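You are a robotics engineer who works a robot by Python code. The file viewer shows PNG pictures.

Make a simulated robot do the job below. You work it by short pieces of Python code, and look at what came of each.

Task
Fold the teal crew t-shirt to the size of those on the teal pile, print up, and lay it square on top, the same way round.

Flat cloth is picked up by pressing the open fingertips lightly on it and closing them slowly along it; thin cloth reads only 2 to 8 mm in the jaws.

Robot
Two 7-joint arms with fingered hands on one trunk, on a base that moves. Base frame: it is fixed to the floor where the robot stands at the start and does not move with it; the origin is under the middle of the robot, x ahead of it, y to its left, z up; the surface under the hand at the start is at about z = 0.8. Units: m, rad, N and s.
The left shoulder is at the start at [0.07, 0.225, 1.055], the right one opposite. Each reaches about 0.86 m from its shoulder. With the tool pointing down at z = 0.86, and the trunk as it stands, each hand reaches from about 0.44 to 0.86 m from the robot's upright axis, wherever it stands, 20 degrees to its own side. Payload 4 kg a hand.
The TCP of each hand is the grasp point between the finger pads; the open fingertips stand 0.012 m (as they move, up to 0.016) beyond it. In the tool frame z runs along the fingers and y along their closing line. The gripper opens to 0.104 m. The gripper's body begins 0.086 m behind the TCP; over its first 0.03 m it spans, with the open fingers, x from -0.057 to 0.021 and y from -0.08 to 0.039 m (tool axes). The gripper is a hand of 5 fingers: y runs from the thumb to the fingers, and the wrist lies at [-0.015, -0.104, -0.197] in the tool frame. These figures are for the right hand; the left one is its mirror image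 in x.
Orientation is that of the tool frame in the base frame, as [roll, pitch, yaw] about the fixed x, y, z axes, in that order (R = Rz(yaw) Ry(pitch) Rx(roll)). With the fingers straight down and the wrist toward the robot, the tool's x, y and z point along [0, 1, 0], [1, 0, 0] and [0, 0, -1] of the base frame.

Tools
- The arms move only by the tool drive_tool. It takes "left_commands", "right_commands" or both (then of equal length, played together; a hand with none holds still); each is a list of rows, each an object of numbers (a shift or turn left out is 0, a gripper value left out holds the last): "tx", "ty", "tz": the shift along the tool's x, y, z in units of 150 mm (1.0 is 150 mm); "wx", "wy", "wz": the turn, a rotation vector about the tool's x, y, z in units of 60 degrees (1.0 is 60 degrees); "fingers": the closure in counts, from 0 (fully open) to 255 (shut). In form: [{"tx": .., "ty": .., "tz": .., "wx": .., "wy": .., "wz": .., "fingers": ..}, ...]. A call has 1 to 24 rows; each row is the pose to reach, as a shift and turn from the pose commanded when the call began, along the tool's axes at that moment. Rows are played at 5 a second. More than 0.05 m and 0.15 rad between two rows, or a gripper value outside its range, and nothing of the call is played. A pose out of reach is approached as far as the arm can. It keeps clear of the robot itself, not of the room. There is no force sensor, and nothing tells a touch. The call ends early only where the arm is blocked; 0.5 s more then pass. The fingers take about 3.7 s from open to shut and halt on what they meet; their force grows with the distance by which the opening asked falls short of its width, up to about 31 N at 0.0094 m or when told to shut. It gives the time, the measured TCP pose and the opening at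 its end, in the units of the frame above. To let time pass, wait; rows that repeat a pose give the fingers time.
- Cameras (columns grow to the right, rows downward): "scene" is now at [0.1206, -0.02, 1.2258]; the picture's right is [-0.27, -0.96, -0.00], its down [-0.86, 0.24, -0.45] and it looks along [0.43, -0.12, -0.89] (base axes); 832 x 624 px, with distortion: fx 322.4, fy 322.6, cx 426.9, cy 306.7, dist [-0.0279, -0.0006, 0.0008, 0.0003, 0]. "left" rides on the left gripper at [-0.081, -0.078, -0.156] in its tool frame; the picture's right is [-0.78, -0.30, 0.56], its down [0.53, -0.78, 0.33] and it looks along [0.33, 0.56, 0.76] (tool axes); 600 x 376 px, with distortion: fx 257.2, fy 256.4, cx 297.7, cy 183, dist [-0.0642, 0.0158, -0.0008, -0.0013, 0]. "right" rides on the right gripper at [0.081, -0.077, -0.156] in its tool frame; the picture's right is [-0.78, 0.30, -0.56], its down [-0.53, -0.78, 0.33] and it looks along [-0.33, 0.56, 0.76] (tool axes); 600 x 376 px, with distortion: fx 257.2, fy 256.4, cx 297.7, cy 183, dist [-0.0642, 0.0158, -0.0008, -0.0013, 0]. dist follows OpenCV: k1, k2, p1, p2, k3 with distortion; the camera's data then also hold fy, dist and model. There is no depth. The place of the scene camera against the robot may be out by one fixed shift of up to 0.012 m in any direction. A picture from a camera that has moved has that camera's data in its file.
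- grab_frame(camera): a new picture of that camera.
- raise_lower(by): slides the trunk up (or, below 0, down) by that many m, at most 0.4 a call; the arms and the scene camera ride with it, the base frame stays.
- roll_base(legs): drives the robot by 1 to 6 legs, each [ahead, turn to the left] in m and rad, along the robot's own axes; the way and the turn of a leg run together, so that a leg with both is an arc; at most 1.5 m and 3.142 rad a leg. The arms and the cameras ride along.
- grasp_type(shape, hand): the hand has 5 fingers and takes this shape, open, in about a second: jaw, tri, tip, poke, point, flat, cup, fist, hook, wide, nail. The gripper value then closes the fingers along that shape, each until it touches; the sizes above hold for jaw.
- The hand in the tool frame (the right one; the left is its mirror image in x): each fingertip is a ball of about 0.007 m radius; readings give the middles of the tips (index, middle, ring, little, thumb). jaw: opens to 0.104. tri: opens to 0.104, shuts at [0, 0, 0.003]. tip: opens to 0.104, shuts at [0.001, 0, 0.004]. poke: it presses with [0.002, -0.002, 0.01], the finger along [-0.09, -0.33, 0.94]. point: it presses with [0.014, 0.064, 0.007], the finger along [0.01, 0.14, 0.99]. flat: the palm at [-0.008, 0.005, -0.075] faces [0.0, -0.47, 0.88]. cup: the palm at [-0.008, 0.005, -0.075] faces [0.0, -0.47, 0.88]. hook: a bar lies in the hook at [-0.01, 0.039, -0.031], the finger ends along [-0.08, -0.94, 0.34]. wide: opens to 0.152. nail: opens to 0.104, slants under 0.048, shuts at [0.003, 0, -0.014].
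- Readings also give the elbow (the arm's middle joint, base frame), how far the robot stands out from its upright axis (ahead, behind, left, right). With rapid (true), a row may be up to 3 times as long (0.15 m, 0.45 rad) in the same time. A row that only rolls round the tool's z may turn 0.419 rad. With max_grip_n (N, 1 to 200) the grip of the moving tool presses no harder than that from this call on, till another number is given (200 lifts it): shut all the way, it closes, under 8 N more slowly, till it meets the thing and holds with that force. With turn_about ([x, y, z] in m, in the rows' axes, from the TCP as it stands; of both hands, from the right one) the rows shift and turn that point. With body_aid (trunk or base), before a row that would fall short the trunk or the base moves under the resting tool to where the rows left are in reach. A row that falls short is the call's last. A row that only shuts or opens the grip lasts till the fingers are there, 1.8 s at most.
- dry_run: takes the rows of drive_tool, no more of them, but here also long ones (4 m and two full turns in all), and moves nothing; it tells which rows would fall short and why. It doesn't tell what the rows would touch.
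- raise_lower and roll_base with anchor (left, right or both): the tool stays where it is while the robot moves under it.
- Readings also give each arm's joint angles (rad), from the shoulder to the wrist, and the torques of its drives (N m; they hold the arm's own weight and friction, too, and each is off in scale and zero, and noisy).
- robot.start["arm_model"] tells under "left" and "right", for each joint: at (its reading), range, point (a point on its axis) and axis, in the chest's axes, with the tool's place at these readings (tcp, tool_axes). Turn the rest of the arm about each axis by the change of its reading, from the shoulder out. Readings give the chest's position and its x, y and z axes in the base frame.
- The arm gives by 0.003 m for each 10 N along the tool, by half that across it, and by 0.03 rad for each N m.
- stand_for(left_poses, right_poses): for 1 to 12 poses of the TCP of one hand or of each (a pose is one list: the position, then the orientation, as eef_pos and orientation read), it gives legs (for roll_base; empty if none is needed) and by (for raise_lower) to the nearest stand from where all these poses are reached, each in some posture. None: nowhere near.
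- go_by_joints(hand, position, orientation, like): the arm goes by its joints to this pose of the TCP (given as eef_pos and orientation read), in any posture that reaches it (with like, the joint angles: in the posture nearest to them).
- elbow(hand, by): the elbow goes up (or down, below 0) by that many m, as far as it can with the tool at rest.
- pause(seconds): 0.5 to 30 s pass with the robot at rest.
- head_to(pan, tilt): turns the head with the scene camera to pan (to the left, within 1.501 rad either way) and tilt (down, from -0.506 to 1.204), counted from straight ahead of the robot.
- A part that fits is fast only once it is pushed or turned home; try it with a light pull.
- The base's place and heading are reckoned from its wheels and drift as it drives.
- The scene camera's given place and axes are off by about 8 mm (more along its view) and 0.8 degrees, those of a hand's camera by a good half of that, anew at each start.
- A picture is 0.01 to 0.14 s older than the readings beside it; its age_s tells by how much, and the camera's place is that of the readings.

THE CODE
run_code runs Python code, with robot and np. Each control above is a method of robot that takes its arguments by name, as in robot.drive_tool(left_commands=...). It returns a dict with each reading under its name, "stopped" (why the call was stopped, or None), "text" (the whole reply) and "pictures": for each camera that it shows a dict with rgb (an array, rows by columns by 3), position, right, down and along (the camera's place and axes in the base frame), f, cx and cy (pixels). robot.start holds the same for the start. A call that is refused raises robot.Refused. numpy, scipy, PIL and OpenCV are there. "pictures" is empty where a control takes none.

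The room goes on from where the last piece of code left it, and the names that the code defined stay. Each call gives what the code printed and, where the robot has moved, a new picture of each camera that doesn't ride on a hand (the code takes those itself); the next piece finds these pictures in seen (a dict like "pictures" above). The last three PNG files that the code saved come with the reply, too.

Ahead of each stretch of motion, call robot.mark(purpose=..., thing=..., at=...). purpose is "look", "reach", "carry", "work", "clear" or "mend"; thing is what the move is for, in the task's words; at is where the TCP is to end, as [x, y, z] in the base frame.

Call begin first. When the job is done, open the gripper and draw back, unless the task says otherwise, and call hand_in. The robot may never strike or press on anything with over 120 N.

Request:
begin()

```text
The code runs in /workdir/runs/start0.
time: 0.0
left_eef_pos: [0.595, 0.133, 1.0133]
left_orientation: [-3.142, -0.004, 1.571]
left_gripper_width: 0.1037
left_shape: jaw
left_fingertips: [[-0.0061, 0.0573, 0.0031], [0.0113, 0.0593, 0.0045], [0.0282, 0.0604, 0.0003], [0.0429, 0.0569, -0.0194], [-0.0002, -0.0589, 0.0023]]
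left_joint angles: [1.274, 0.325, -0.604, 1.691, 0.646, -2.012, 0.682]
left_joint torques: [16.29, -1.36, 4.53, 2.74, -0.51, 0.27, -0.07]
left_elbow: [0.377, 0.32, 0.978]
right_eef_pos: [0.4628, -0.372, 1.0449]
right_orientation: [3.14, 0.002, 1.574]
right_gripper_width: 0.1035
right_shape: jaw
right_fingertips: [[0.0059, 0.0579, 0.0032], [-0.0112, 0.0591, 0.0045], [-0.0284, 0.0592, -0.0001], [-0.0432, 0.0573, -0.0186], [0.0005, -0.0587, 0.002]]
right_joint angles: [0.066, 2.025, 0.26, 2.0, 1.791, -1.094, 0.562]
right_joint torques: [7.6, 11.15, 6.58, -3.59, -0.39, 0.76, -0.02]
right_elbow: [0.079, -0.519, 1.205]
trunk travel left (down, up): [-0.55, 0.39]
robot x, y, heading: [0.0013, -0.002, 0.003]
stands out: [0.67, 0.27, 0.4, 0.6]
chest position: [0.0002, -0.0001, 1.0549]
chest axes: [[1.0, 0.0, -0.0002], [0.0, 1.0, 0.0001], [0.0002, -0.0001, 1.0]]
head pan, tilt: [-0.276, 1.101]
at 0 s; pictures: scene
```

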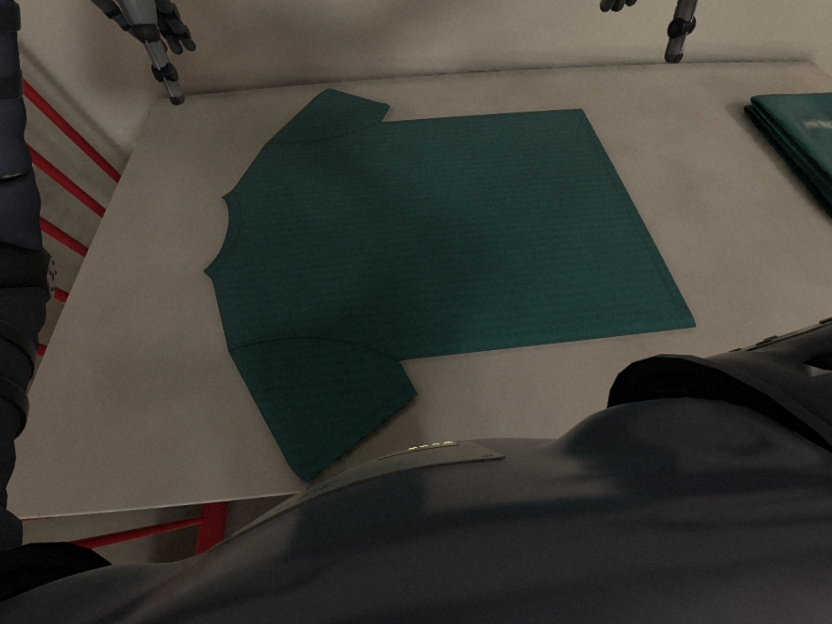

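```python
import json, pprint
from PIL import Image
import cv2
s=robot.start
print(s.keys())
for k,v in s.items():
    if k not in ('pictures','text'): print(k, v)
for c,p in s['pictures'].items():
    print(c,{k:(v if k!='rgb' else v.shape) for k,v in p.items()})
P0={}
for c in ['scene','left','right']:
    r=robot.grab_frame(camera=c)
    p=r['pictures'][c]; P0[c]=p
    print(c,{k:(v if k!='rgb' else v.shape) for k,v in p.items()})
    im=Image.fromarray(p['rgb']); im=im.resize((im.width*2,im.height*2),Image.LANCZOS); im.save(f'{c}0.png')
```

```text
dict_keys(['stopped', 'text', 'time', 'left_eef_pos', 'left_orientation', 'left_gripper_width', 'left_shape', 'left_fingertips', 'left_joint angles', 'left_joint torques', 'left_elbow', 'right_eef_pos', 'right_orientation', 'right_gripper_width', 'right_shape', 'right_fingertips', 'right_joint angles', 'right_joint torques', 'right_elbow', 'trunk travel left (down, up)', 'robot x, y, heading', 'stands out', 'chest position', 'chest axes', 'head pan, tilt', 'pictures', 'arm_model'])
stopped None
time 0.0
left_eef_pos [0.595, 0.133, 1.0133]
left_orientation [-3.142, -0.004, 1.571]
left_gripper_width 0.1037
left_shape jaw
left_fingertips [[-0.0061, 0.0573, 0.0031], [0.0113, 0.0593, 0.0045], [0.0282, 0.0604, 0.0003], [0.0429, 0.0569, -0.0194], [-0.0002, -0.0589, 0.0023]]
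left_joint angles [1.274, 0.325, -0.604, 1.691, 0.646, -2.012, 0.682]
left_joint torques [16.29, -1.36, 4.53, 2.74, -0.51, 0.27, -0.07]
left_elbow [0.377, 0.32, 0.978]
right_eef_pos [0.4628, -0.372, 1.0449]
right_orientation [3.14, 0.002, 1.574]
right_gripper_width 0.1035
right_shape jaw
right_fingertips [[0.0059, 0.0579, 0.0032], [-0.0112, 0.0591, 0.0045], [-0.0284, 0.0592, -0.0001], [-0.0432, 0.0573, -0.0186], [0.0005, -0.0587, 0.002]]
right_joint angles [0.066, 2.025, 0.26, 2.0, 1.791, -1.094, 0.562]
right_joint torques [7.6, 11.15, 6.58, -3.59, -0.39, 0.76, -0.02]
right_elbow [0.079, -0.519, 1.205]
trunk travel left (down, up) [-0.55, 0.39]
robot x, y, heading [0.0013, -0.002, 0.003]
stands out [0.67, 0.27, 0.4, 0.6]
chest position [0.0002, -0.0001, 1.0549]
chest axes [[1.0, 0.0, -0.0002], [0.0, 1.0, 0.0001], [0.0002, -0.0001, 1.0]]
head pan, tilt [-0.276, 1.101]
arm_model {'left': {'at': [1.27374, 0.32533, -0.60336, 1.69105, 0.64525, -2.01236, 0.68173], 'range': [[-1.15192, 2.96706], [-0.40143, 2.56563], [-2.56563, 2.56563], [0.03491, 2.51327], [-2.86234, 2.86234], [-2.00713, 2.00713], [-3.00197, 3.00197]], 'point': [[0.0698, 0.1551, 0.0001], [0.0698, 0.2251, 0.0001], [0.1595, 0.2567, -0.0274], [0.3771, 0.3198, -0.0768], [0.4261, 0.2681, -0.0049], [0.49, 0.1475, 0.1558], [0.5231, 0.1477, 0.1119]], 'axis': [[0.0, -1.0, 0.0001], [0.2926, 0.0001, 0.9562], [-0.9061, -0.3195, 0.2773], [0.0856, -0.7803, -0.6195], [-0.3027, 0.572, -0.7623], [-0.5025, -0.7755, -0.3823], [-0.6028, -0.0028, 0.7979]], 'slides': [False, False, False, False, False, False, False], 'tcp': [0.5946, 0.1332, -0.0414], 'tool_axes': [[-0.0004, 1.0, 0.0032], [1.0, 0.0003, 0.0012], [0.0012, 0.0032, -1.0]]}, 'right': {'at': [0.06632, 2.02458, 0.25988, 2.00032, 1.79036, -1.09345, 0.56235], 'range': [[-1.15192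, 2.96706], [-0.40143, 2.56563], [-2.56563, 2.56563], [0.03491, 2.51327], [-2.86234, 2.86234], [-2.00713, 2.00713], [-3.00197, 3.00197]], 'point': [[0.0698, -0.1549, 0.0001], [0.0698, -0.2249, 0.0001], [0.0669, -0.3139, 0.0434], [0.0792, -0.5192, 0.1504], [0.1734, -0.4873, 0.1693], [0.3578, -0.3868, 0.1874], [0.3909, -0.3868, 0.1435]], 'axis': [[0.0, -1.0, 0.0001], [-0.9978, 0.0, -0.0664], [-0.0291, -0.8987, 0.4376], [-0.3141, 0.4238, 0.8495], [0.8749, 0.4767, 0.0857], [0.4282, -0.844, 0.323], [0.6029, 0.0005, -0.7978]], 'slides': [False, False, False, False, False, False, False], 'tcp': [0.4624, -0.3719, -0.0098], 'tool_axes': [[-0.0033, 1.0, -0.0019], [1.0, 0.0033, 0.0014], [0.0014, -0.0018, -1.0]]}}
scene {'position': array([ 0.1206, -0.02  ,  1.2258]), 'right': array([-2.716e-01, -9.624e-01, -1.000e-04]), 'down': array([-0.8585,  0.2423, -0.452 ]), 'along': array([ 0.435 , -0.1227, -0.892 ]), 'f': 322.4, 'cx': 426.9, 'cy': 306.7, 'fy': 322.6, 'dist': array([-0.0279, -0.0006,  0.0008,  0.0003,  0.    ]), 'model': 'radial', 'age_s': 0.024, 'rgb': (624, 832, 3)}
right {'position': array([ 0.3852, -0.2907,  1.2004]), 'right': array([ 0.2987, -0.7738,  0.5586]), 'down': array([-0.7741, -0.5388, -0.3325]), 'along': array([ 0.5582, -0.333 , -0.76  ]), 'f': 257.2, 'cx': 297.7, 'cy': 183.0, 'fy': 256.4, 'dist': array([-0.0642,  0.0158, -0.0008, -0.0013,  0.    ]), 'model': 'radial', 'age_s': 0.018, 'rgb': (376, 600, 3)}
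left {'position': array([0.5177, 0.0512, 1.1688]), 'right': array([-0.2944, -0.7746, -0.5598]), 'down': array([-0.7771,  0.535 , -0.3316]), 'along': array([ 0.5562,  0.3374, -0.7594]), 'f': 257.2, 'cx': 297.7, 'cy': 183.0, 'fy': 256.4, 'dist': array([-0.0642,  0.0158, -0.0008, -0.0013,  0.    ]), 'model': 'radial', 'age_s': 0.013, 'rgb': (376, 600, 3)}
scene {'position': array([ 0.1206, -0.02  ,  1.2258]), 'right': array([-2.716e-01, -9.624e-01, -1.000e-04]), 'down': array([-0.8585,  0.2423, -0.452 ]), 'along': array([ 0.435 , -0.1227, -0.892 ]), 'f': 322.4, 'cx': 426.9, 'cy': 306.7, 'fy': 322.6, 'dist': array([-0.0279, -0.0006,  0.0008,  0.0003,  0.    ]), 'model': 'radial', 'age_s': 0.024, 'rgb': (624, 832, 3)}
left {'position': array([0.5177, 0.0512, 1.1688]), 'right': array([-0.2944, -0.7746, -0.5598]), 'down': array([-0.7771,  0.535 , -0.3316]), 'along': array([ 0.5562,  0.3374, -0.7594]), 'f': 257.2, 'cx': 297.7, 'cy': 183.0, 'fy': 256.4, 'dist': array([-0.0642,  0.0158, -0.0008, -0.0013,  0.    ]), 'model': 'radial', 'age_s': 0.013, 'rgb': (376, 600, 3)}
right {'position': array([ 0.3852, -0.2907,  1.2004]), 'right': array([ 0.2987, -0.7738,  0.5586]), 'down': array([-0.7741, -0.5388, -0.3325]), 'along': array([ 0.5582, -0.333 , -0.76  ]), 'f': 257.2, 'cx': 297.7, 'cy': 183.0, 'fy': 256.4, 'dist': array([-0.0642,  0.0158, -0.0008, -0.0013,  0.    ]), 'model': 'radial', 'age_s': 0.018, 'rgb': (376, 600, 3)}
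at 0 s; pictures: scene0.png, left0.png, right0.png
```

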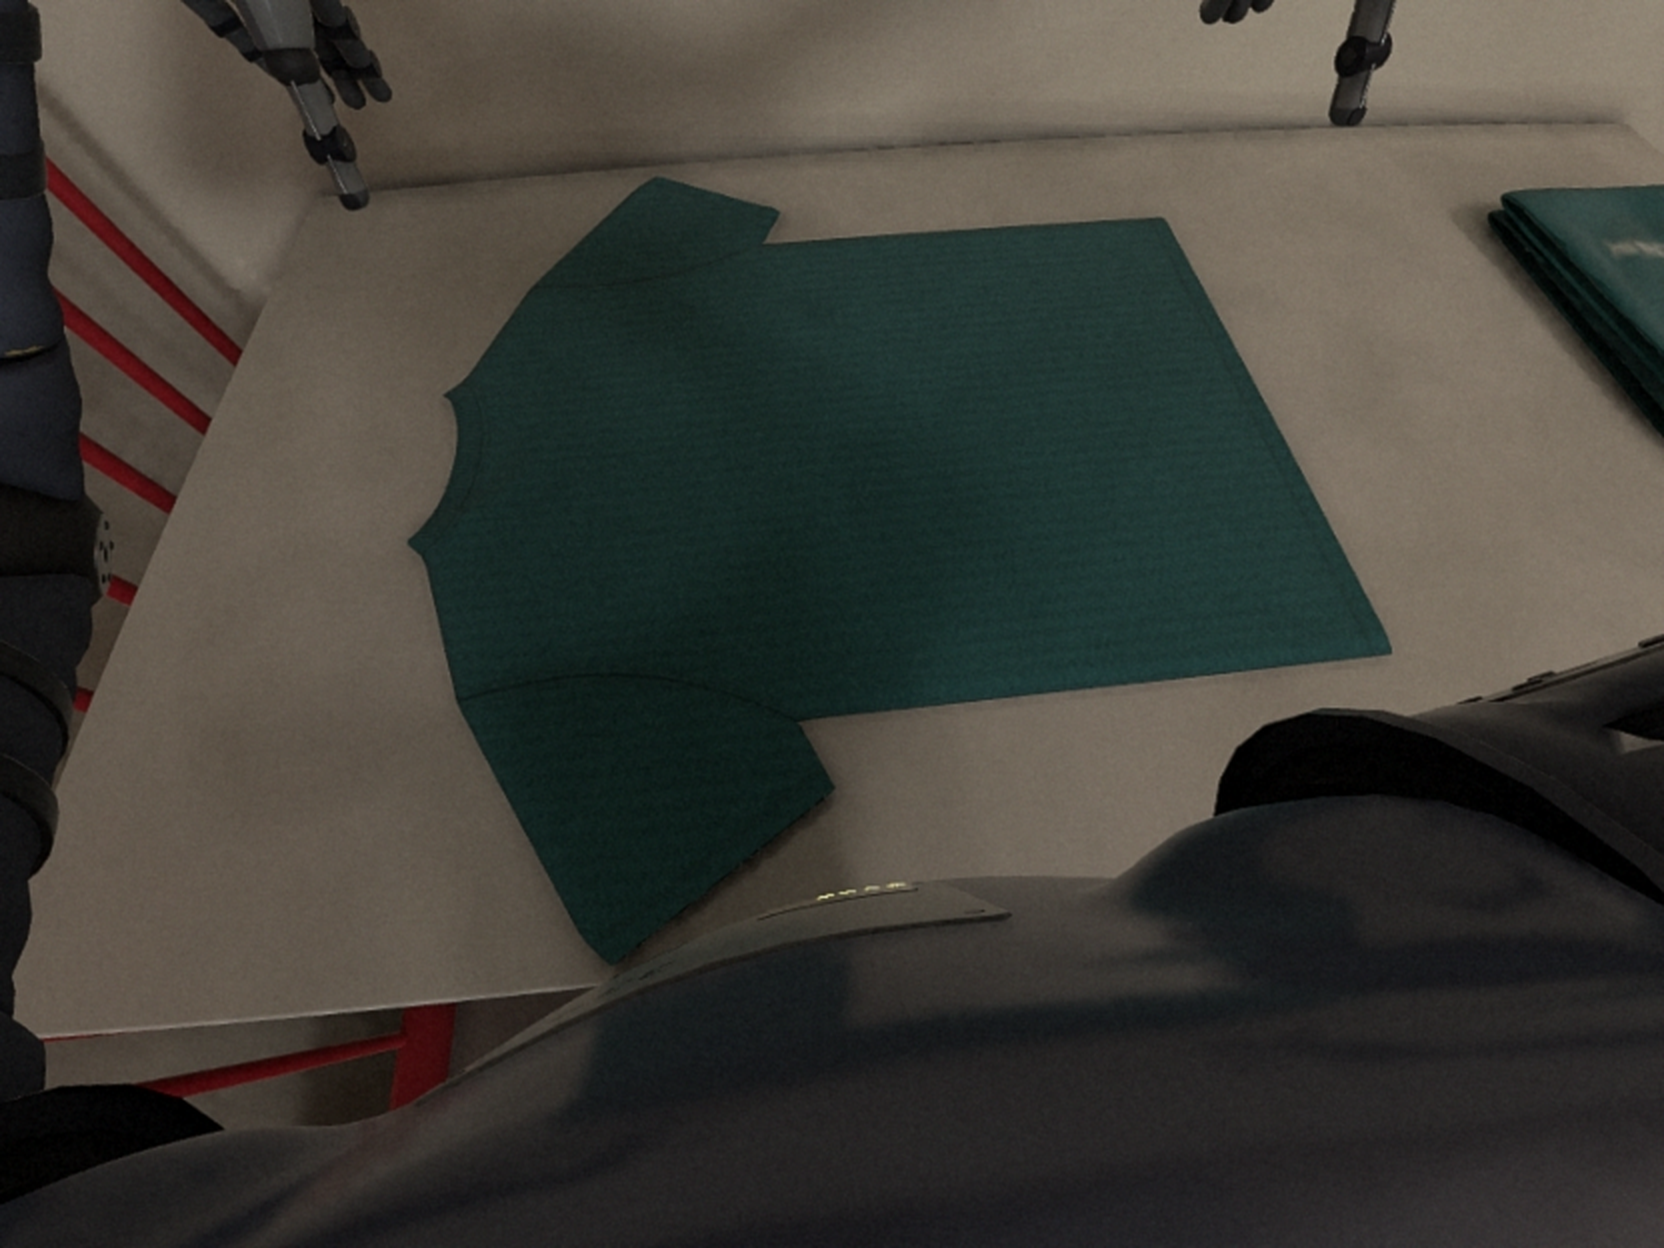

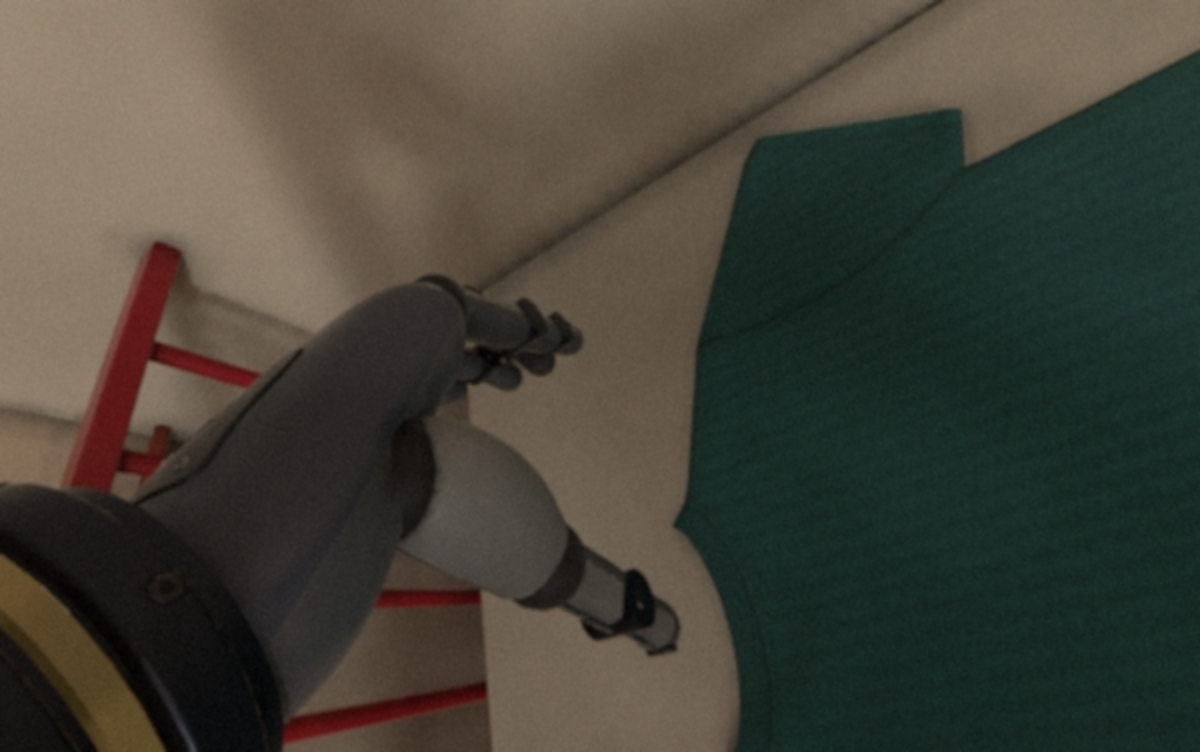

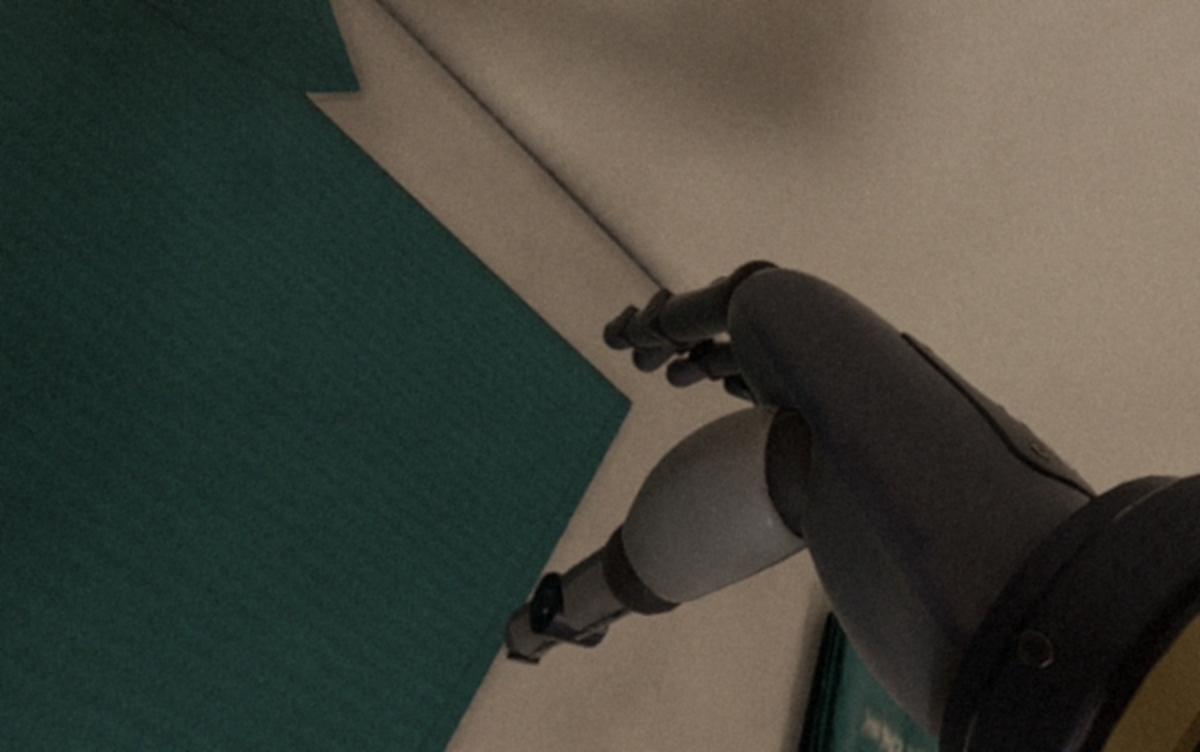

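```python
from scipy.spatial.transform import Rotation as Rot
def Kof(p): return np.array([[p['f'],0,p['cx']],[0,p['fy'],p['cy']],[0,0,1.]])
def Rcam(p):
    R=np.stack([p['right'],p['down'],p['along']],1); u,_,vt=np.linalg.svd(R); return u@vt
def ray(p,uv):
    uv=np.array(uv,float).reshape(-1,1,2)
    n=cv2.undistortPoints(uv,Kof(p),np.array(p['dist'],float)).reshape(-1,2)
    d=np.c_[n,np.ones(len(n))]@Rcam(p).T
    return d/np.linalg.norm(d,axis=1,keepdims=True)
def bp(p,uv,z):
    d=ray(p,uv); t=(z-p['position'][2])/d[:,2]
    return p['position']+d*t[:,None]
def proj(p,X):
    X=np.array(X,float).reshape(-1,3); c=(X-p['position'])@Rcam(p)
    x=c[:,0]/c[:,2]; y=c[:,1]/c[:,2]; k1,k2,p1,p2,k3=p['dist']; r2=x*x+y*y
    f=1+k1*r2+k2*r2**2+k3*r2**3
    xd=x*f+2*p1*x*y+p2*(r2+2*x*x); yd=y*f+p1*(r2+2*y*y)+2*p2*x*y
    uv=np.c_[p['f']*xd+p['cx'],p['fy']*yd+p['cy']]
    uv[(c[:,2]<=0.01)|(r2>5)]=-1e4
    return uv
def tri(obs):
    A=np.zeros((3,3));b=np.zeros(3);L=[]
    for p,uv in obs:
        d=ray(p,uv)[0];M=np.eye(3)-np.outer(d,d);A+=M;b+=M@p['position'];L.append((M,p['position']))
    X=np.linalg.solve(A,b); return X,[round(float(np.linalg.norm(M@(X-o))),4) for M,o in L]
def top(p,z,xr=(-0.05,0.85),yr=(-1.0,0.45),s=1000,gain=1.6,grid=True):
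    xs=np.arange(xr[1],xr[0],-1/s); ys=np.arange(yr[1],yr[0],-1/s)
    Y,X=np.meshgrid(ys,xs); uv=proj(p,np.c_[X.ravel(),Y.ravel(),np.full(X.size,z)]).astype(np.float32)
    im=cv2.remap(p['rgb'],uv[:,0].reshape(X.shape),uv[:,1].reshape(X.shape),cv2.INTER_CUBIC)
    im=np.clip(im*float(gain),0,255).astype(np.uint8)
    if grid:
        ov=im.copy()
        for x in np.arange(np.ceil(xr[0]*10)/10,xr[1],0.1):
            r=int(round((xr[1]-x)*s)); cv2.line(ov,(0,r),(im.shape[1],r),(255,255,0),1); cv2.putText(im,f'{x:.1f}',(2,r-3),0,0.5,(255,255,0),1)
        for y in np.arange(np.ceil(yr[0]*10)/10,yr[1],0.1):
            c=int(round((yr[1]-y)*s)); cv2.line(ov,(c,0),(c,im.shape[0]),(255,255,0),1); cv2.putText(im,f'{y:.1f}',(c+2,14),0,0.5,(255,255,0),1)
        im=cv2.addWeighted(im,0.75,ov,0.25,0)
    return im
def save(im,n): Image.fromarray(im).save(n)
save(top(P0['scene'],0.8),'top0.png')
S,L,Rr=P0['scene'],P0['left'],P0['right']
h=lambda u,v:((u+.5)/2-.5,(v+.5)/2-.5)
print('far armpit',tri([(S,h(763,243)),(L,h(964,167)),(Rr,h(306,94))]))
print('far sleeve low',tri([(S,h(780,211)),(L,h(961,109)),(Rr,h(360,91))]))
print('far sleeve top',tri([(S,h(658,177)),(L,h(757,139))]))
print('far hem',tri([(S,h(1165,217)),(Rr,h(632,402))]))
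print('collar far',tri([(S,h(444,395)),(L,h(674,524))]))
```

```text
far armpit (array([ 0.74141214, -0.1056111 ,  0.81372678]), [0.0102, 0.002, 0.0092])
far sleeve low (array([ 0.78129193, -0.13254124,  0.81778221]), [0.011, 0.0024, 0.0098])
far sleeve top (array([ 0.85694503, -0.01316358,  0.84064196]), [0.0013, 0.0013])
far hem (array([ 0.63940594, -0.48885688,  0.84675561]), [0.0057, 0.0057])
collar far (array([0.61606701, 0.19977093, 0.82229955]), [0.0076, 0.0076])
at 0 s; pictures: top0.png
```

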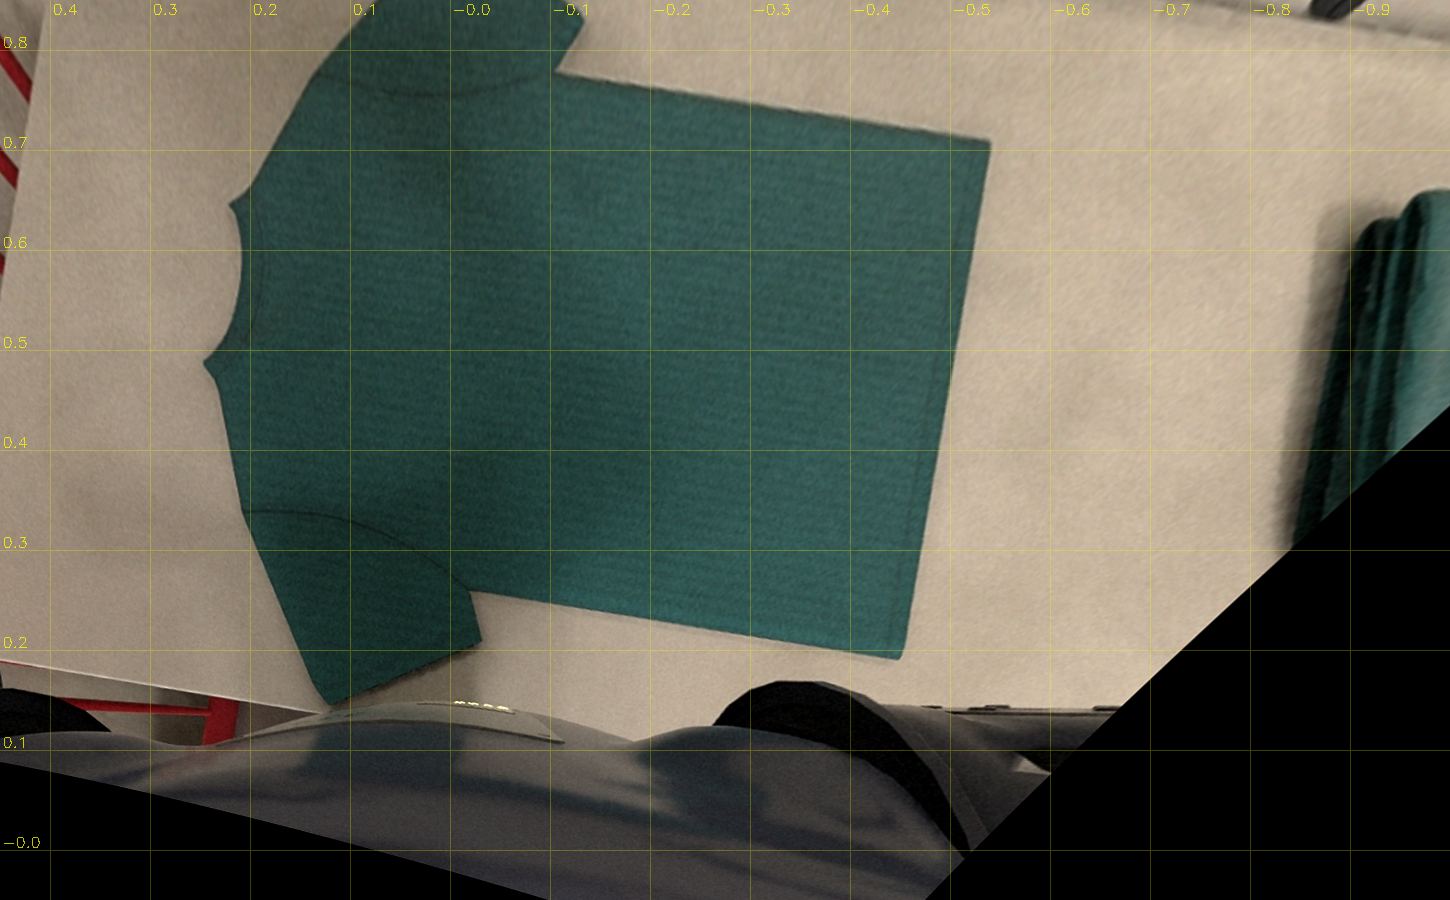

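```python
robot.mark(purpose="look",thing="teal pile",at=[0.4628,-0.372,1.0449])
r=robot.head_to(pan=-0.95,tilt=0.75)
print(r['text'])
P1=robot.grab_frame(camera='scene')['pictures']['scene']
print({k:v for k,v in P1.items() if k!='rgb'})
def big(p,n,box=None,k=2,gain=1.5):
    im=p['rgb'] if box is None else p['rgb'][box[1]:box[3],box[0]:box[2]]
    im=np.clip(im*float(gain),0,255).astype(np.uint8)
    save(cv2.resize(im,None,fx=k,fy=k,interpolation=cv2.INTER_CUBIC),n)
big(P1,'s1.png')
save(top(P1,0.83,xr=(-0.05,0.95),yr=(-1.4,-0.2)),'top1.png')
```

```text
time: 1.4
left_eef_pos: [0.5949, 0.133, 1.0134]
left_orientation: [-3.142, -0.004, 1.571]
left_gripper_width: 0.1037
left_shape: jaw
left_fingertips: [[-0.0061, 0.0573, 0.0031], [0.0113, 0.0593, 0.0045], [0.0282, 0.0604, 0.0003], [0.0429, 0.0569, -0.0194], [-0.0002, -0.0589, 0.0023]]
left_joint angles: [1.274, 0.325, -0.604, 1.691, 0.646, -2.012, 0.682]
left_joint torques: [16.63, -0.97, 5.1, 2.5, -0.46, 0.21, -0.06]
left_elbow: [0.377, 0.32, 0.978]
right_eef_pos: [0.4628, -0.3721, 1.0449]
right_orientation: [3.14, 0.002, 1.574]
right_gripper_width: 0.1035
right_shape: jaw
right_fingertips: [[0.0059, 0.0579, 0.0032], [-0.0112, 0.0591, 0.0045], [-0.0284, 0.0592, -0.0001], [-0.0432, 0.0573, -0.0186], [0.0005, -0.0587, 0.002]]
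right_joint angles: [0.066, 2.025, 0.26, 2.0, 1.791, -1.094, 0.562]
right_joint torques: [7.66, 11.11, 6.25, -3.48, -0.39, 0.75, -0.04]
right_elbow: [0.079, -0.519, 1.205]
trunk travel left (down, up): [-0.55, 0.39]
robot x, y, heading: [0.0013, -0.002, 0.003]
stands out: [0.67, 0.27, 0.4, 0.6]
chest position: [0.0002, -0.0001, 1.0549]
chest axes: [[1.0, 0.0, -0.0001], [0.0, 1.0, 0.0001], [0.0001, -0.0001, 1.0]]
head pan, tilt: [-0.948, 0.75]
{'position': array([ 0.1082, -0.0809,  1.2565]), 'right': array([-0.8125, -0.583 ,  0.    ]), 'down': array([-0.3974,  0.5538, -0.7317]), 'along': array([ 0.4266, -0.5945, -0.6816]), 'f': 322.4, 'cx': 426.9, 'cy': 306.7, 'fy': 322.6, 'dist': array([-0.0279, -0.0006,  0.0008,  0.0003,  0.    ]), 'model': 'radial', 'age_s': 0.036}
at 1 s; pictures: scene, s1.png, top1.png
```

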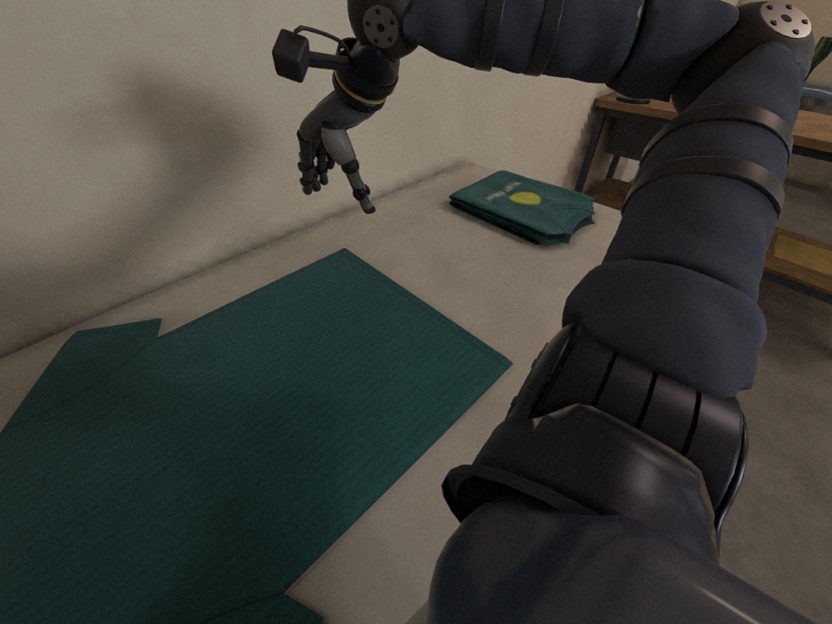

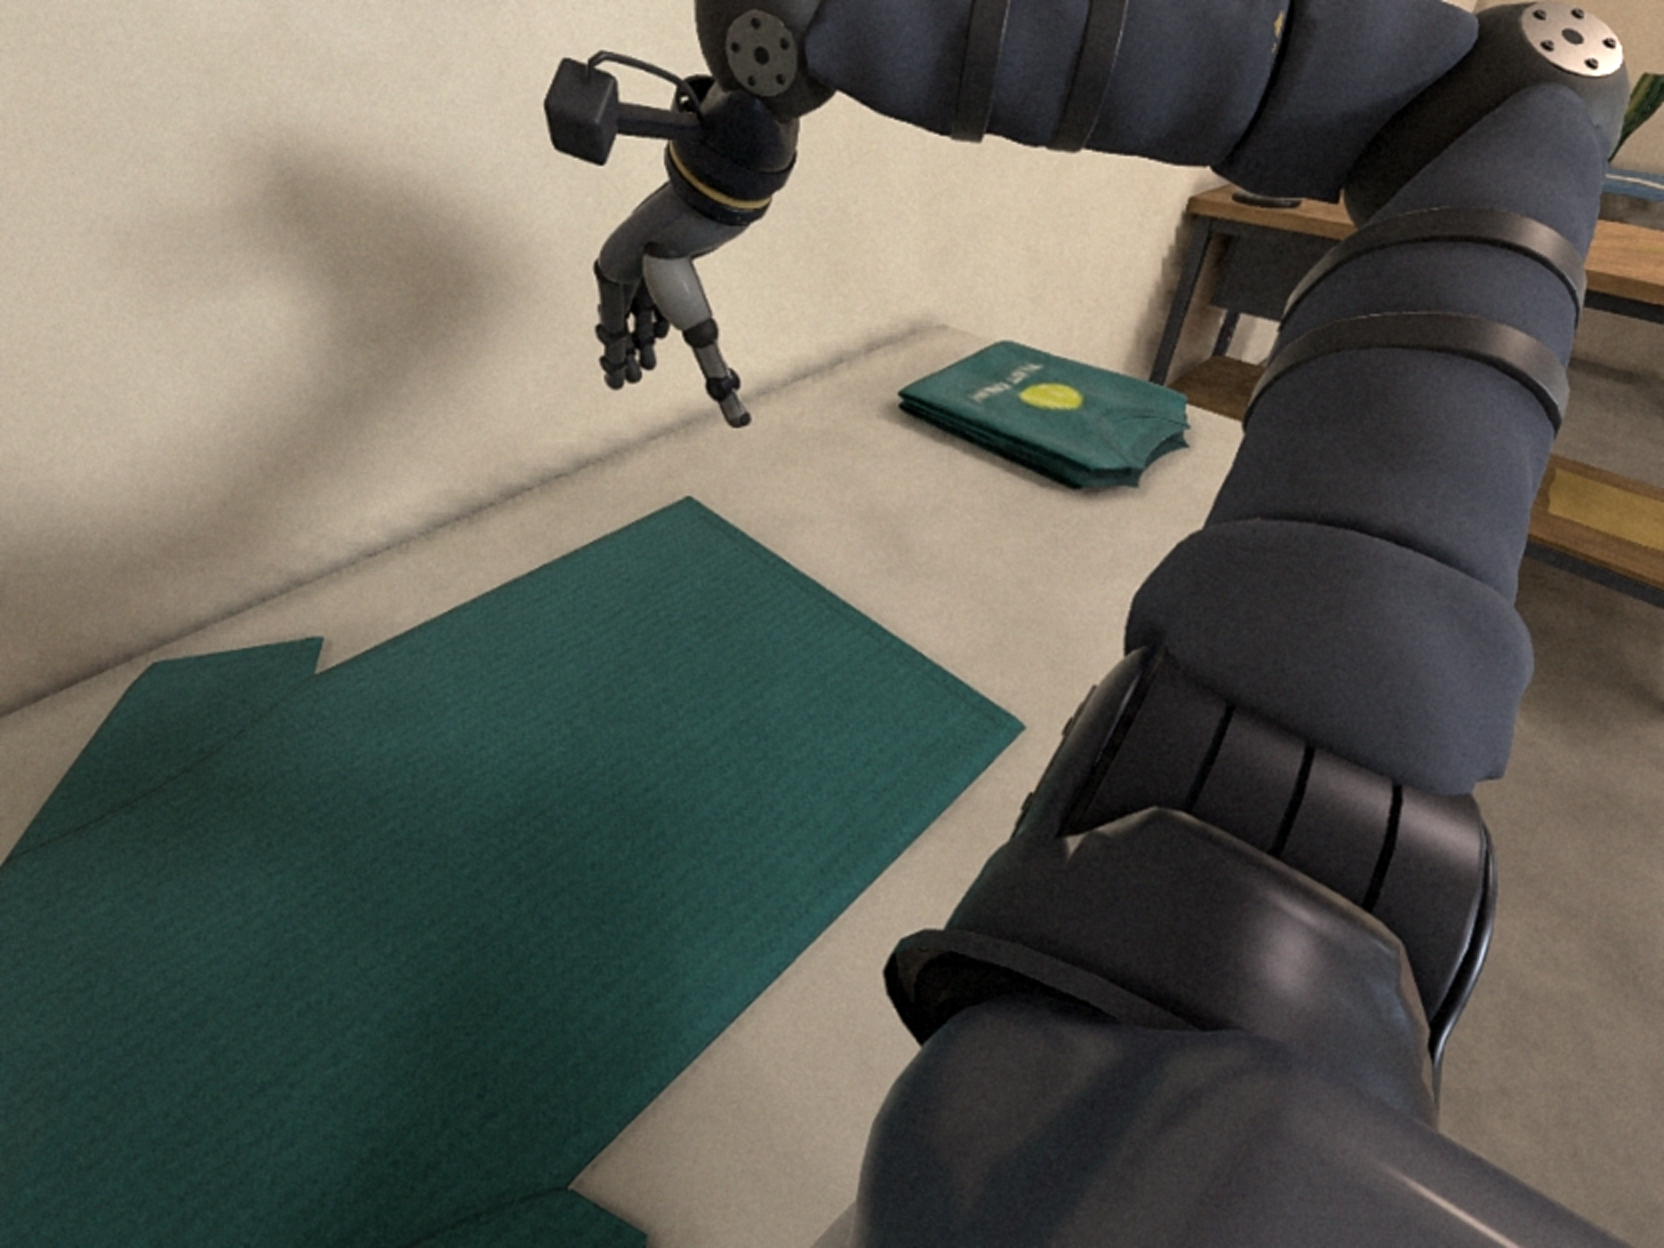

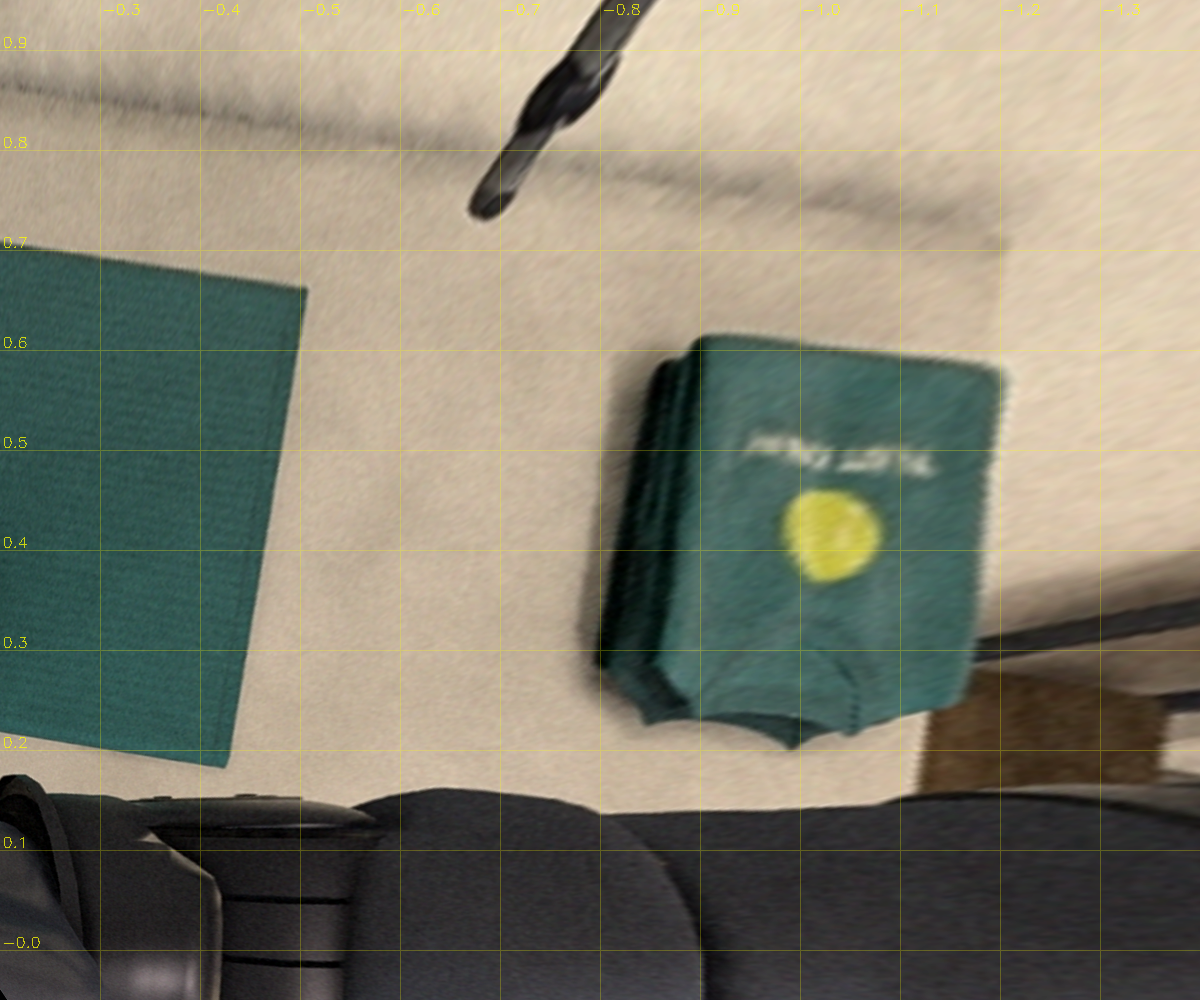

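```python
def avg(c,n=6):
    ps=[robot.grab_frame(camera=c)['pictures'][c] for _ in range(n)]
    p=dict(ps[-1]); p['rgb']=np.mean([q['rgb'].astype(np.float32) for q in ps],0).round().astype(np.uint8); return p
P1=avg('scene',10)
big(P1,'a.png',(430,150,620,270),8,2.0)
def pose(r,h):
    return np.array(r[h+'_eef_pos']),Rot.from_euler('xyz',r[h+'_orientation']).as_matrix()
def tips(r,h):
    p,R=pose(r,h); return p+np.array(r[h+'_fingertips'])@R.T
def overlay(p,X,box,k,n,gain=2.0):
    im=np.clip(p['rgb'][box[1]:box[3],box[0]:box[2]]*float(gain),0,255).astype(np.uint8)
    im=cv2.resize(im,None,fx=k,fy=k,interpolation=cv2.INTER_CUBIC)
    for u,v in proj(p,X):
        cv2.circle(im,(int((u-box[0]+.5)*k),int((v-box[1]+.5)*k)),3,(255,0,0),-1)
    if n: save(im,n)
    return im
overlay(P1,tips(r,'right'),(280,140,400,230),10,'b.png')
a=overlay(P0['scene'],tips(s,'left'),(140,0,220,120),8,None); b=overlay(P0['scene'],tips(s,'right'),(590,0,710,120),8,None)
save(np.hstack([a,b]),'c.png')
print(proj(P1,tips(r,'right')),proj(P0['scene'],tips(s,'left')),proj(P0['scene'],tips(s,'right')))
```

```text
[[316.99466677 199.50479964]
 [325.17927683 196.18053461]
 [332.81106831 189.58671384]
 [338.43388104 175.32571431]
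 [375.75044188 218.31451744]] [[207.57511555  58.52356098]
 [194.61306186  61.25071861]
 [179.32962985  59.60992551]
 [156.77234137  45.82717293]
 [196.71439894 109.60032149]] [[6.10436697e+02 2.53870372e+01]
 [6.21401286e+02 2.48164976e+01]
 [6.35187269e+02 1.90781365e+01]
 [6.54839135e+02 3.88917831e-01]
 [6.73849843e+02 7.47530579e+01]]
at 1 s; pictures: a.png, b.png, c.png
```

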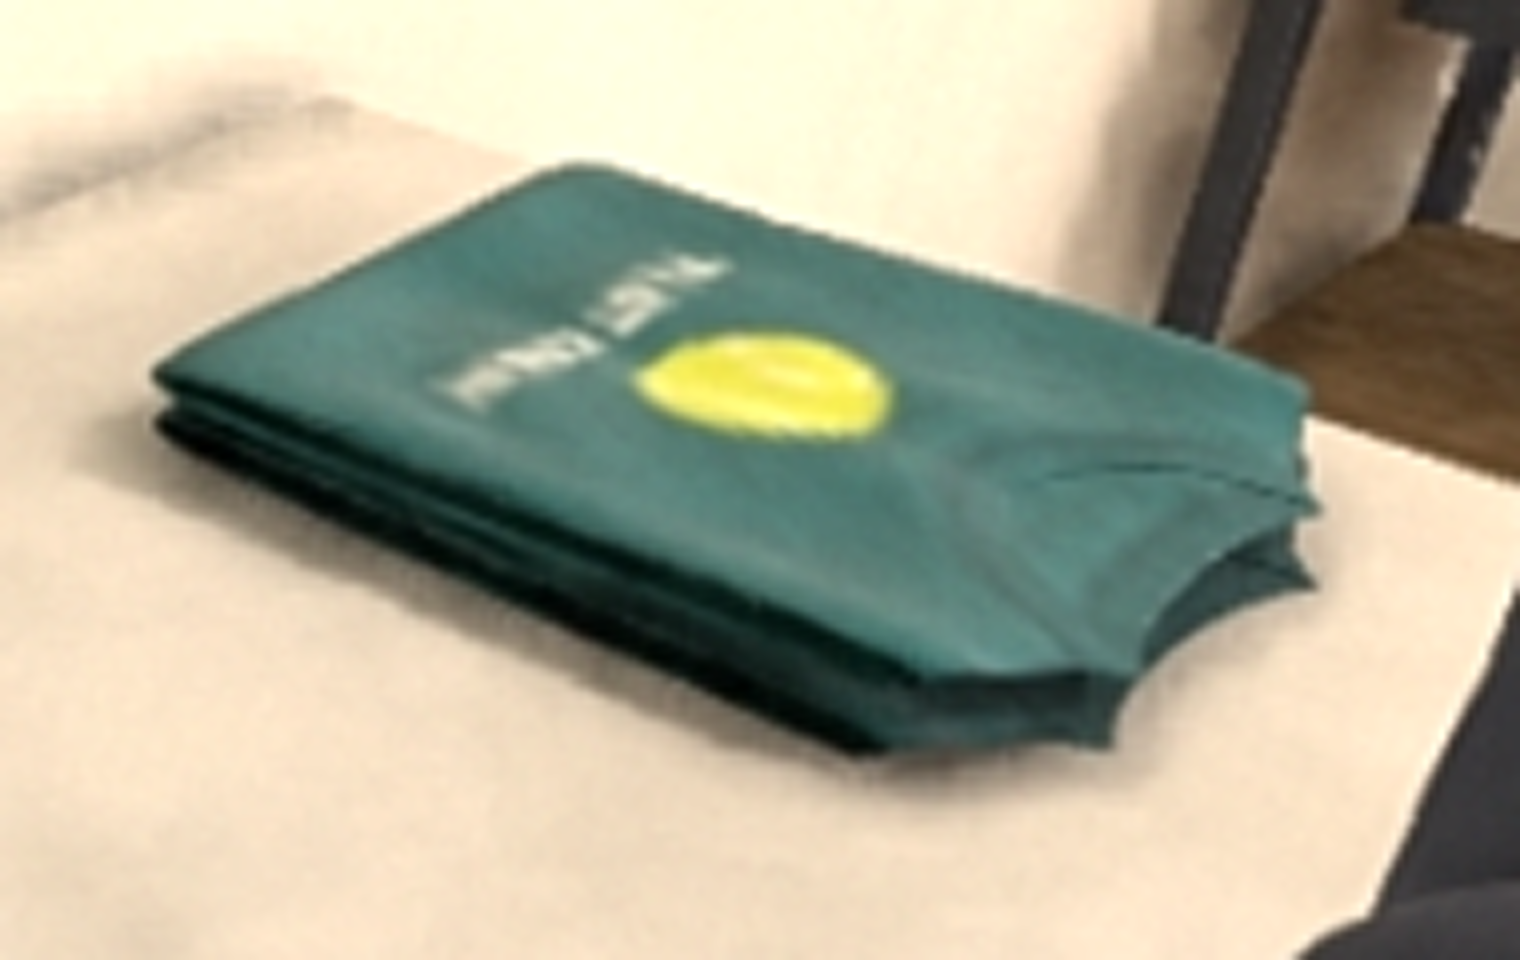

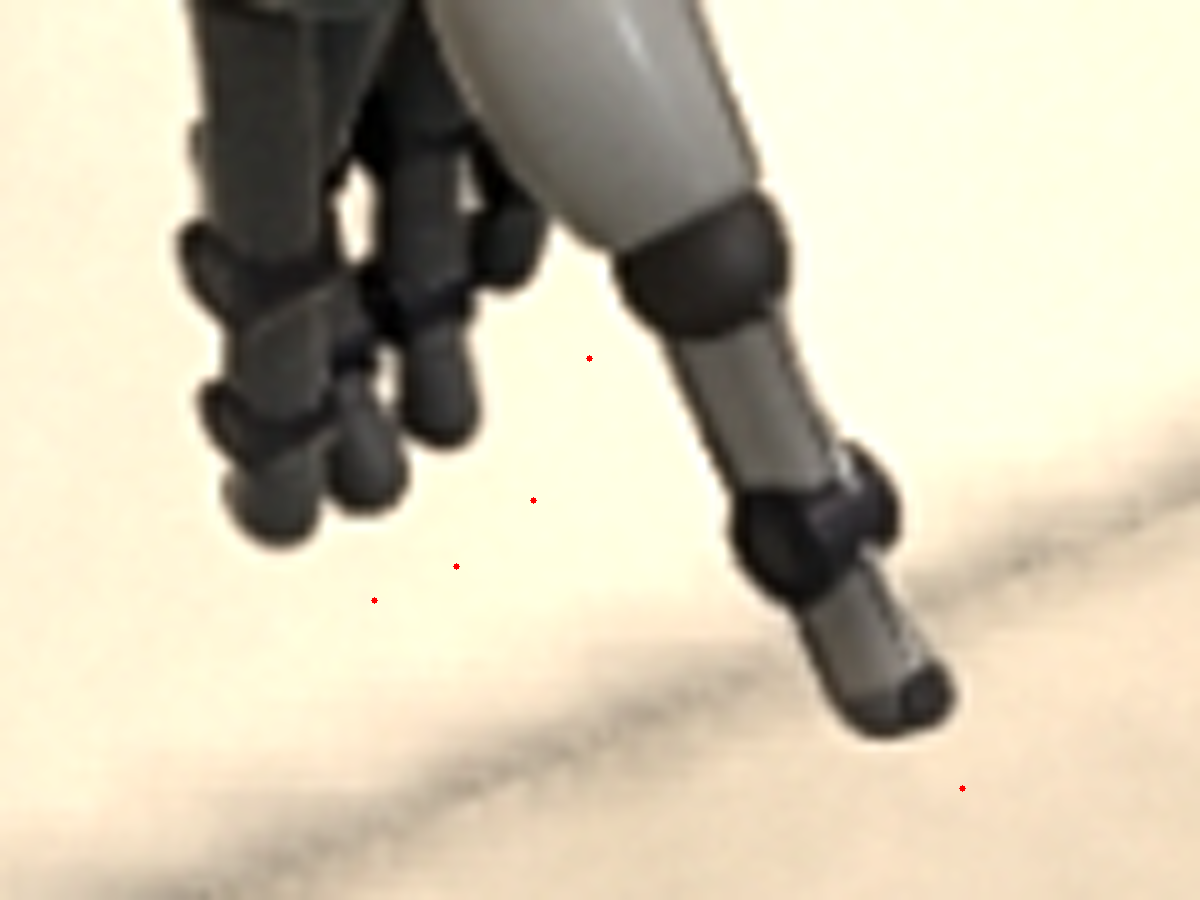

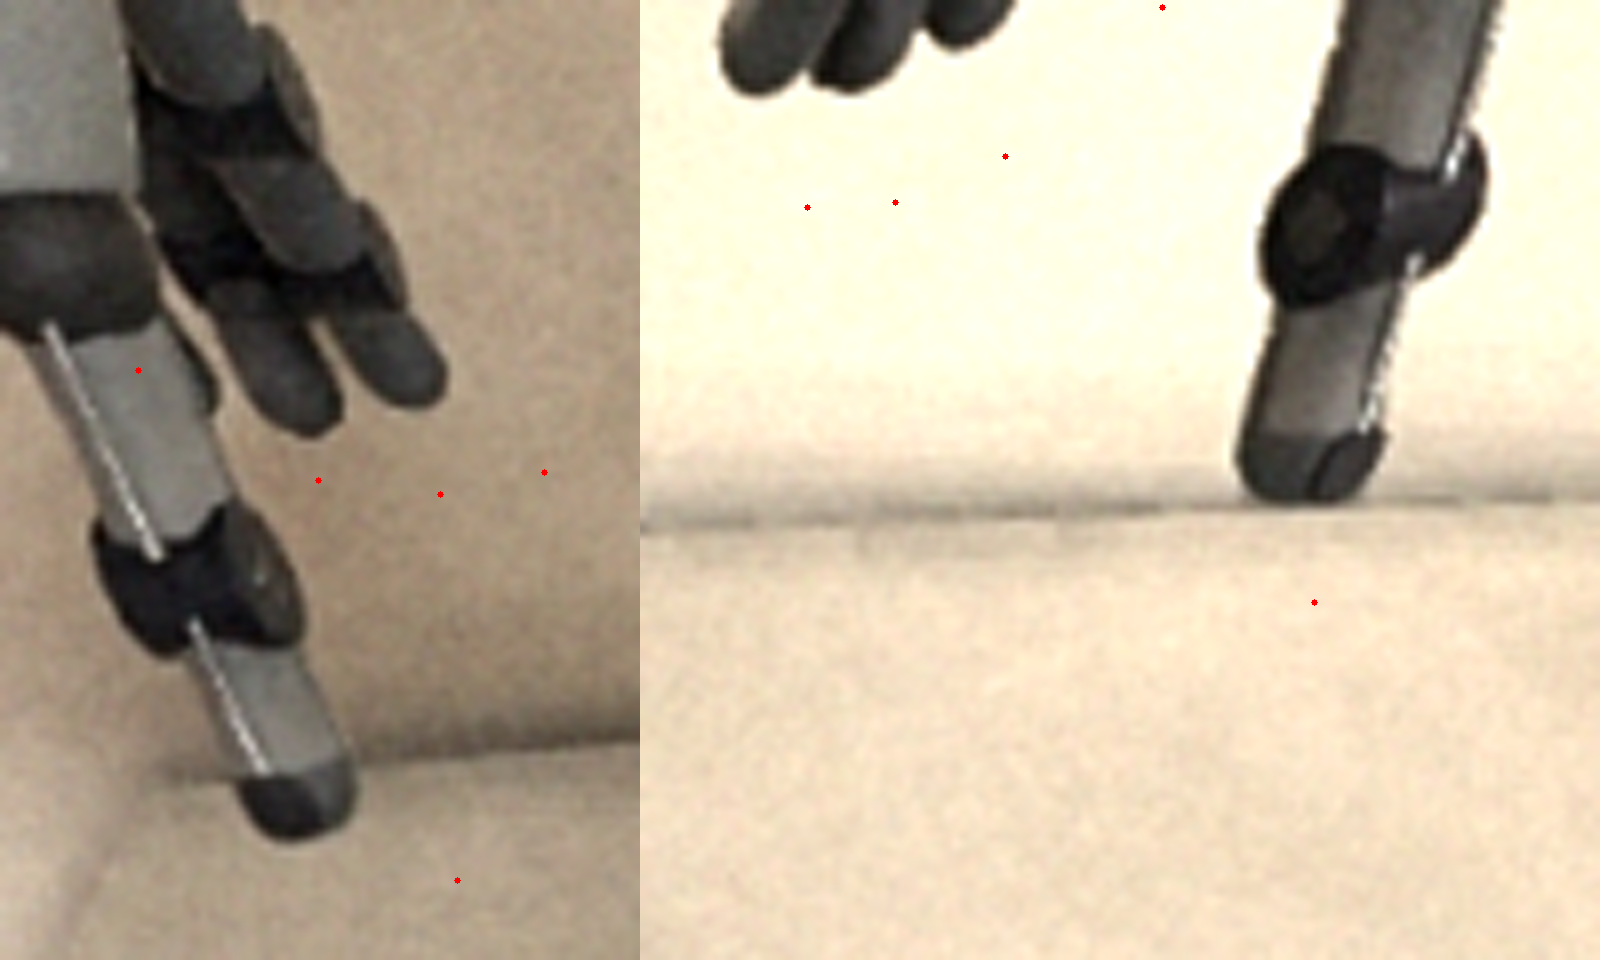

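```python
L1=avg('left',8); R1=avg('right',8)
a=overlay(L1,tips(r,'left'),(220,130,360,340),5,None); b=overlay(R1,tips(r,'right'),(240,130,380,340),5,None)
save(np.hstack([a,b]),'c.png')
print(proj(L1,tips(r,'left')),proj(R1,tips(r,'right')))
def crops(lst,n,k=8,w=14,gain=2.0,cols=7):
    out=[]
    for p,(u,v) in lst:
        M=np.array([[k,0,-(u-w)*k],[0,k,-(v-w)*k]],float)
        im=cv2.warpAffine(np.clip(p['rgb']*float(gain),0,255).astype(np.uint8),M,(2*w*k,2*w*k),flags=cv2.INTER_CUBIC)
        cv2.circle(im,(w*k,w*k),2,(255,0,0),-1); cv2.rectangle(im,(0,0),(2*w*k-1,2*w*k-1),(255,255,255),1); out.append(im)
    while len(out)%cols: out.append(np.zeros_like(out[0]))
    save(np.vstack([np.hstack(out[i:i+cols]) for i in range(0,len(out),cols)]),n)
obs={'armpitF':[(S,h(763,243)),(L1,h(964,167)),(R1,h(306,94)),(P1,h(316,674))],
'slvlowF':[(S,h(780,211)),(L1,h(961,109)),(R1,h(360,91)),(P1,h(324,637))],
'slvtopF':[(S,h(658,177)),(L1,h(757,139)),(P1,h(153,662))],
'hemF':[(S,h(1165,217)),(R1,h(632,402)),(P1,h(690,496))],
'collarF':[(S,h(444,395)),(L1,h(674,524))],
'hemN':[(S,h(1392,653)),(P1,h(1026,726))],
'armpitN':[(S,h(802,720)),(P1,h(568,1187))],
'shF':[(S,h(531,289)),(L1,h(698,345))]}
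crops([o for v in obs.values() for o in v],'a.png')
```

```text
[[286.63744341 169.64330724]
 [272.0544359  179.29582091]
 [254.92731389 186.81448931]
 [227.82699257 191.64647358]
 [329.2096166  313.39875847]] [[309.51637583 169.61053634]
 [323.62948696 179.75097063]
 [341.03995338 188.21098619]
 [367.47104528 192.18539917]
 [266.091011   313.38275677]]
at 1 s; pictures: c.png, a.png
```

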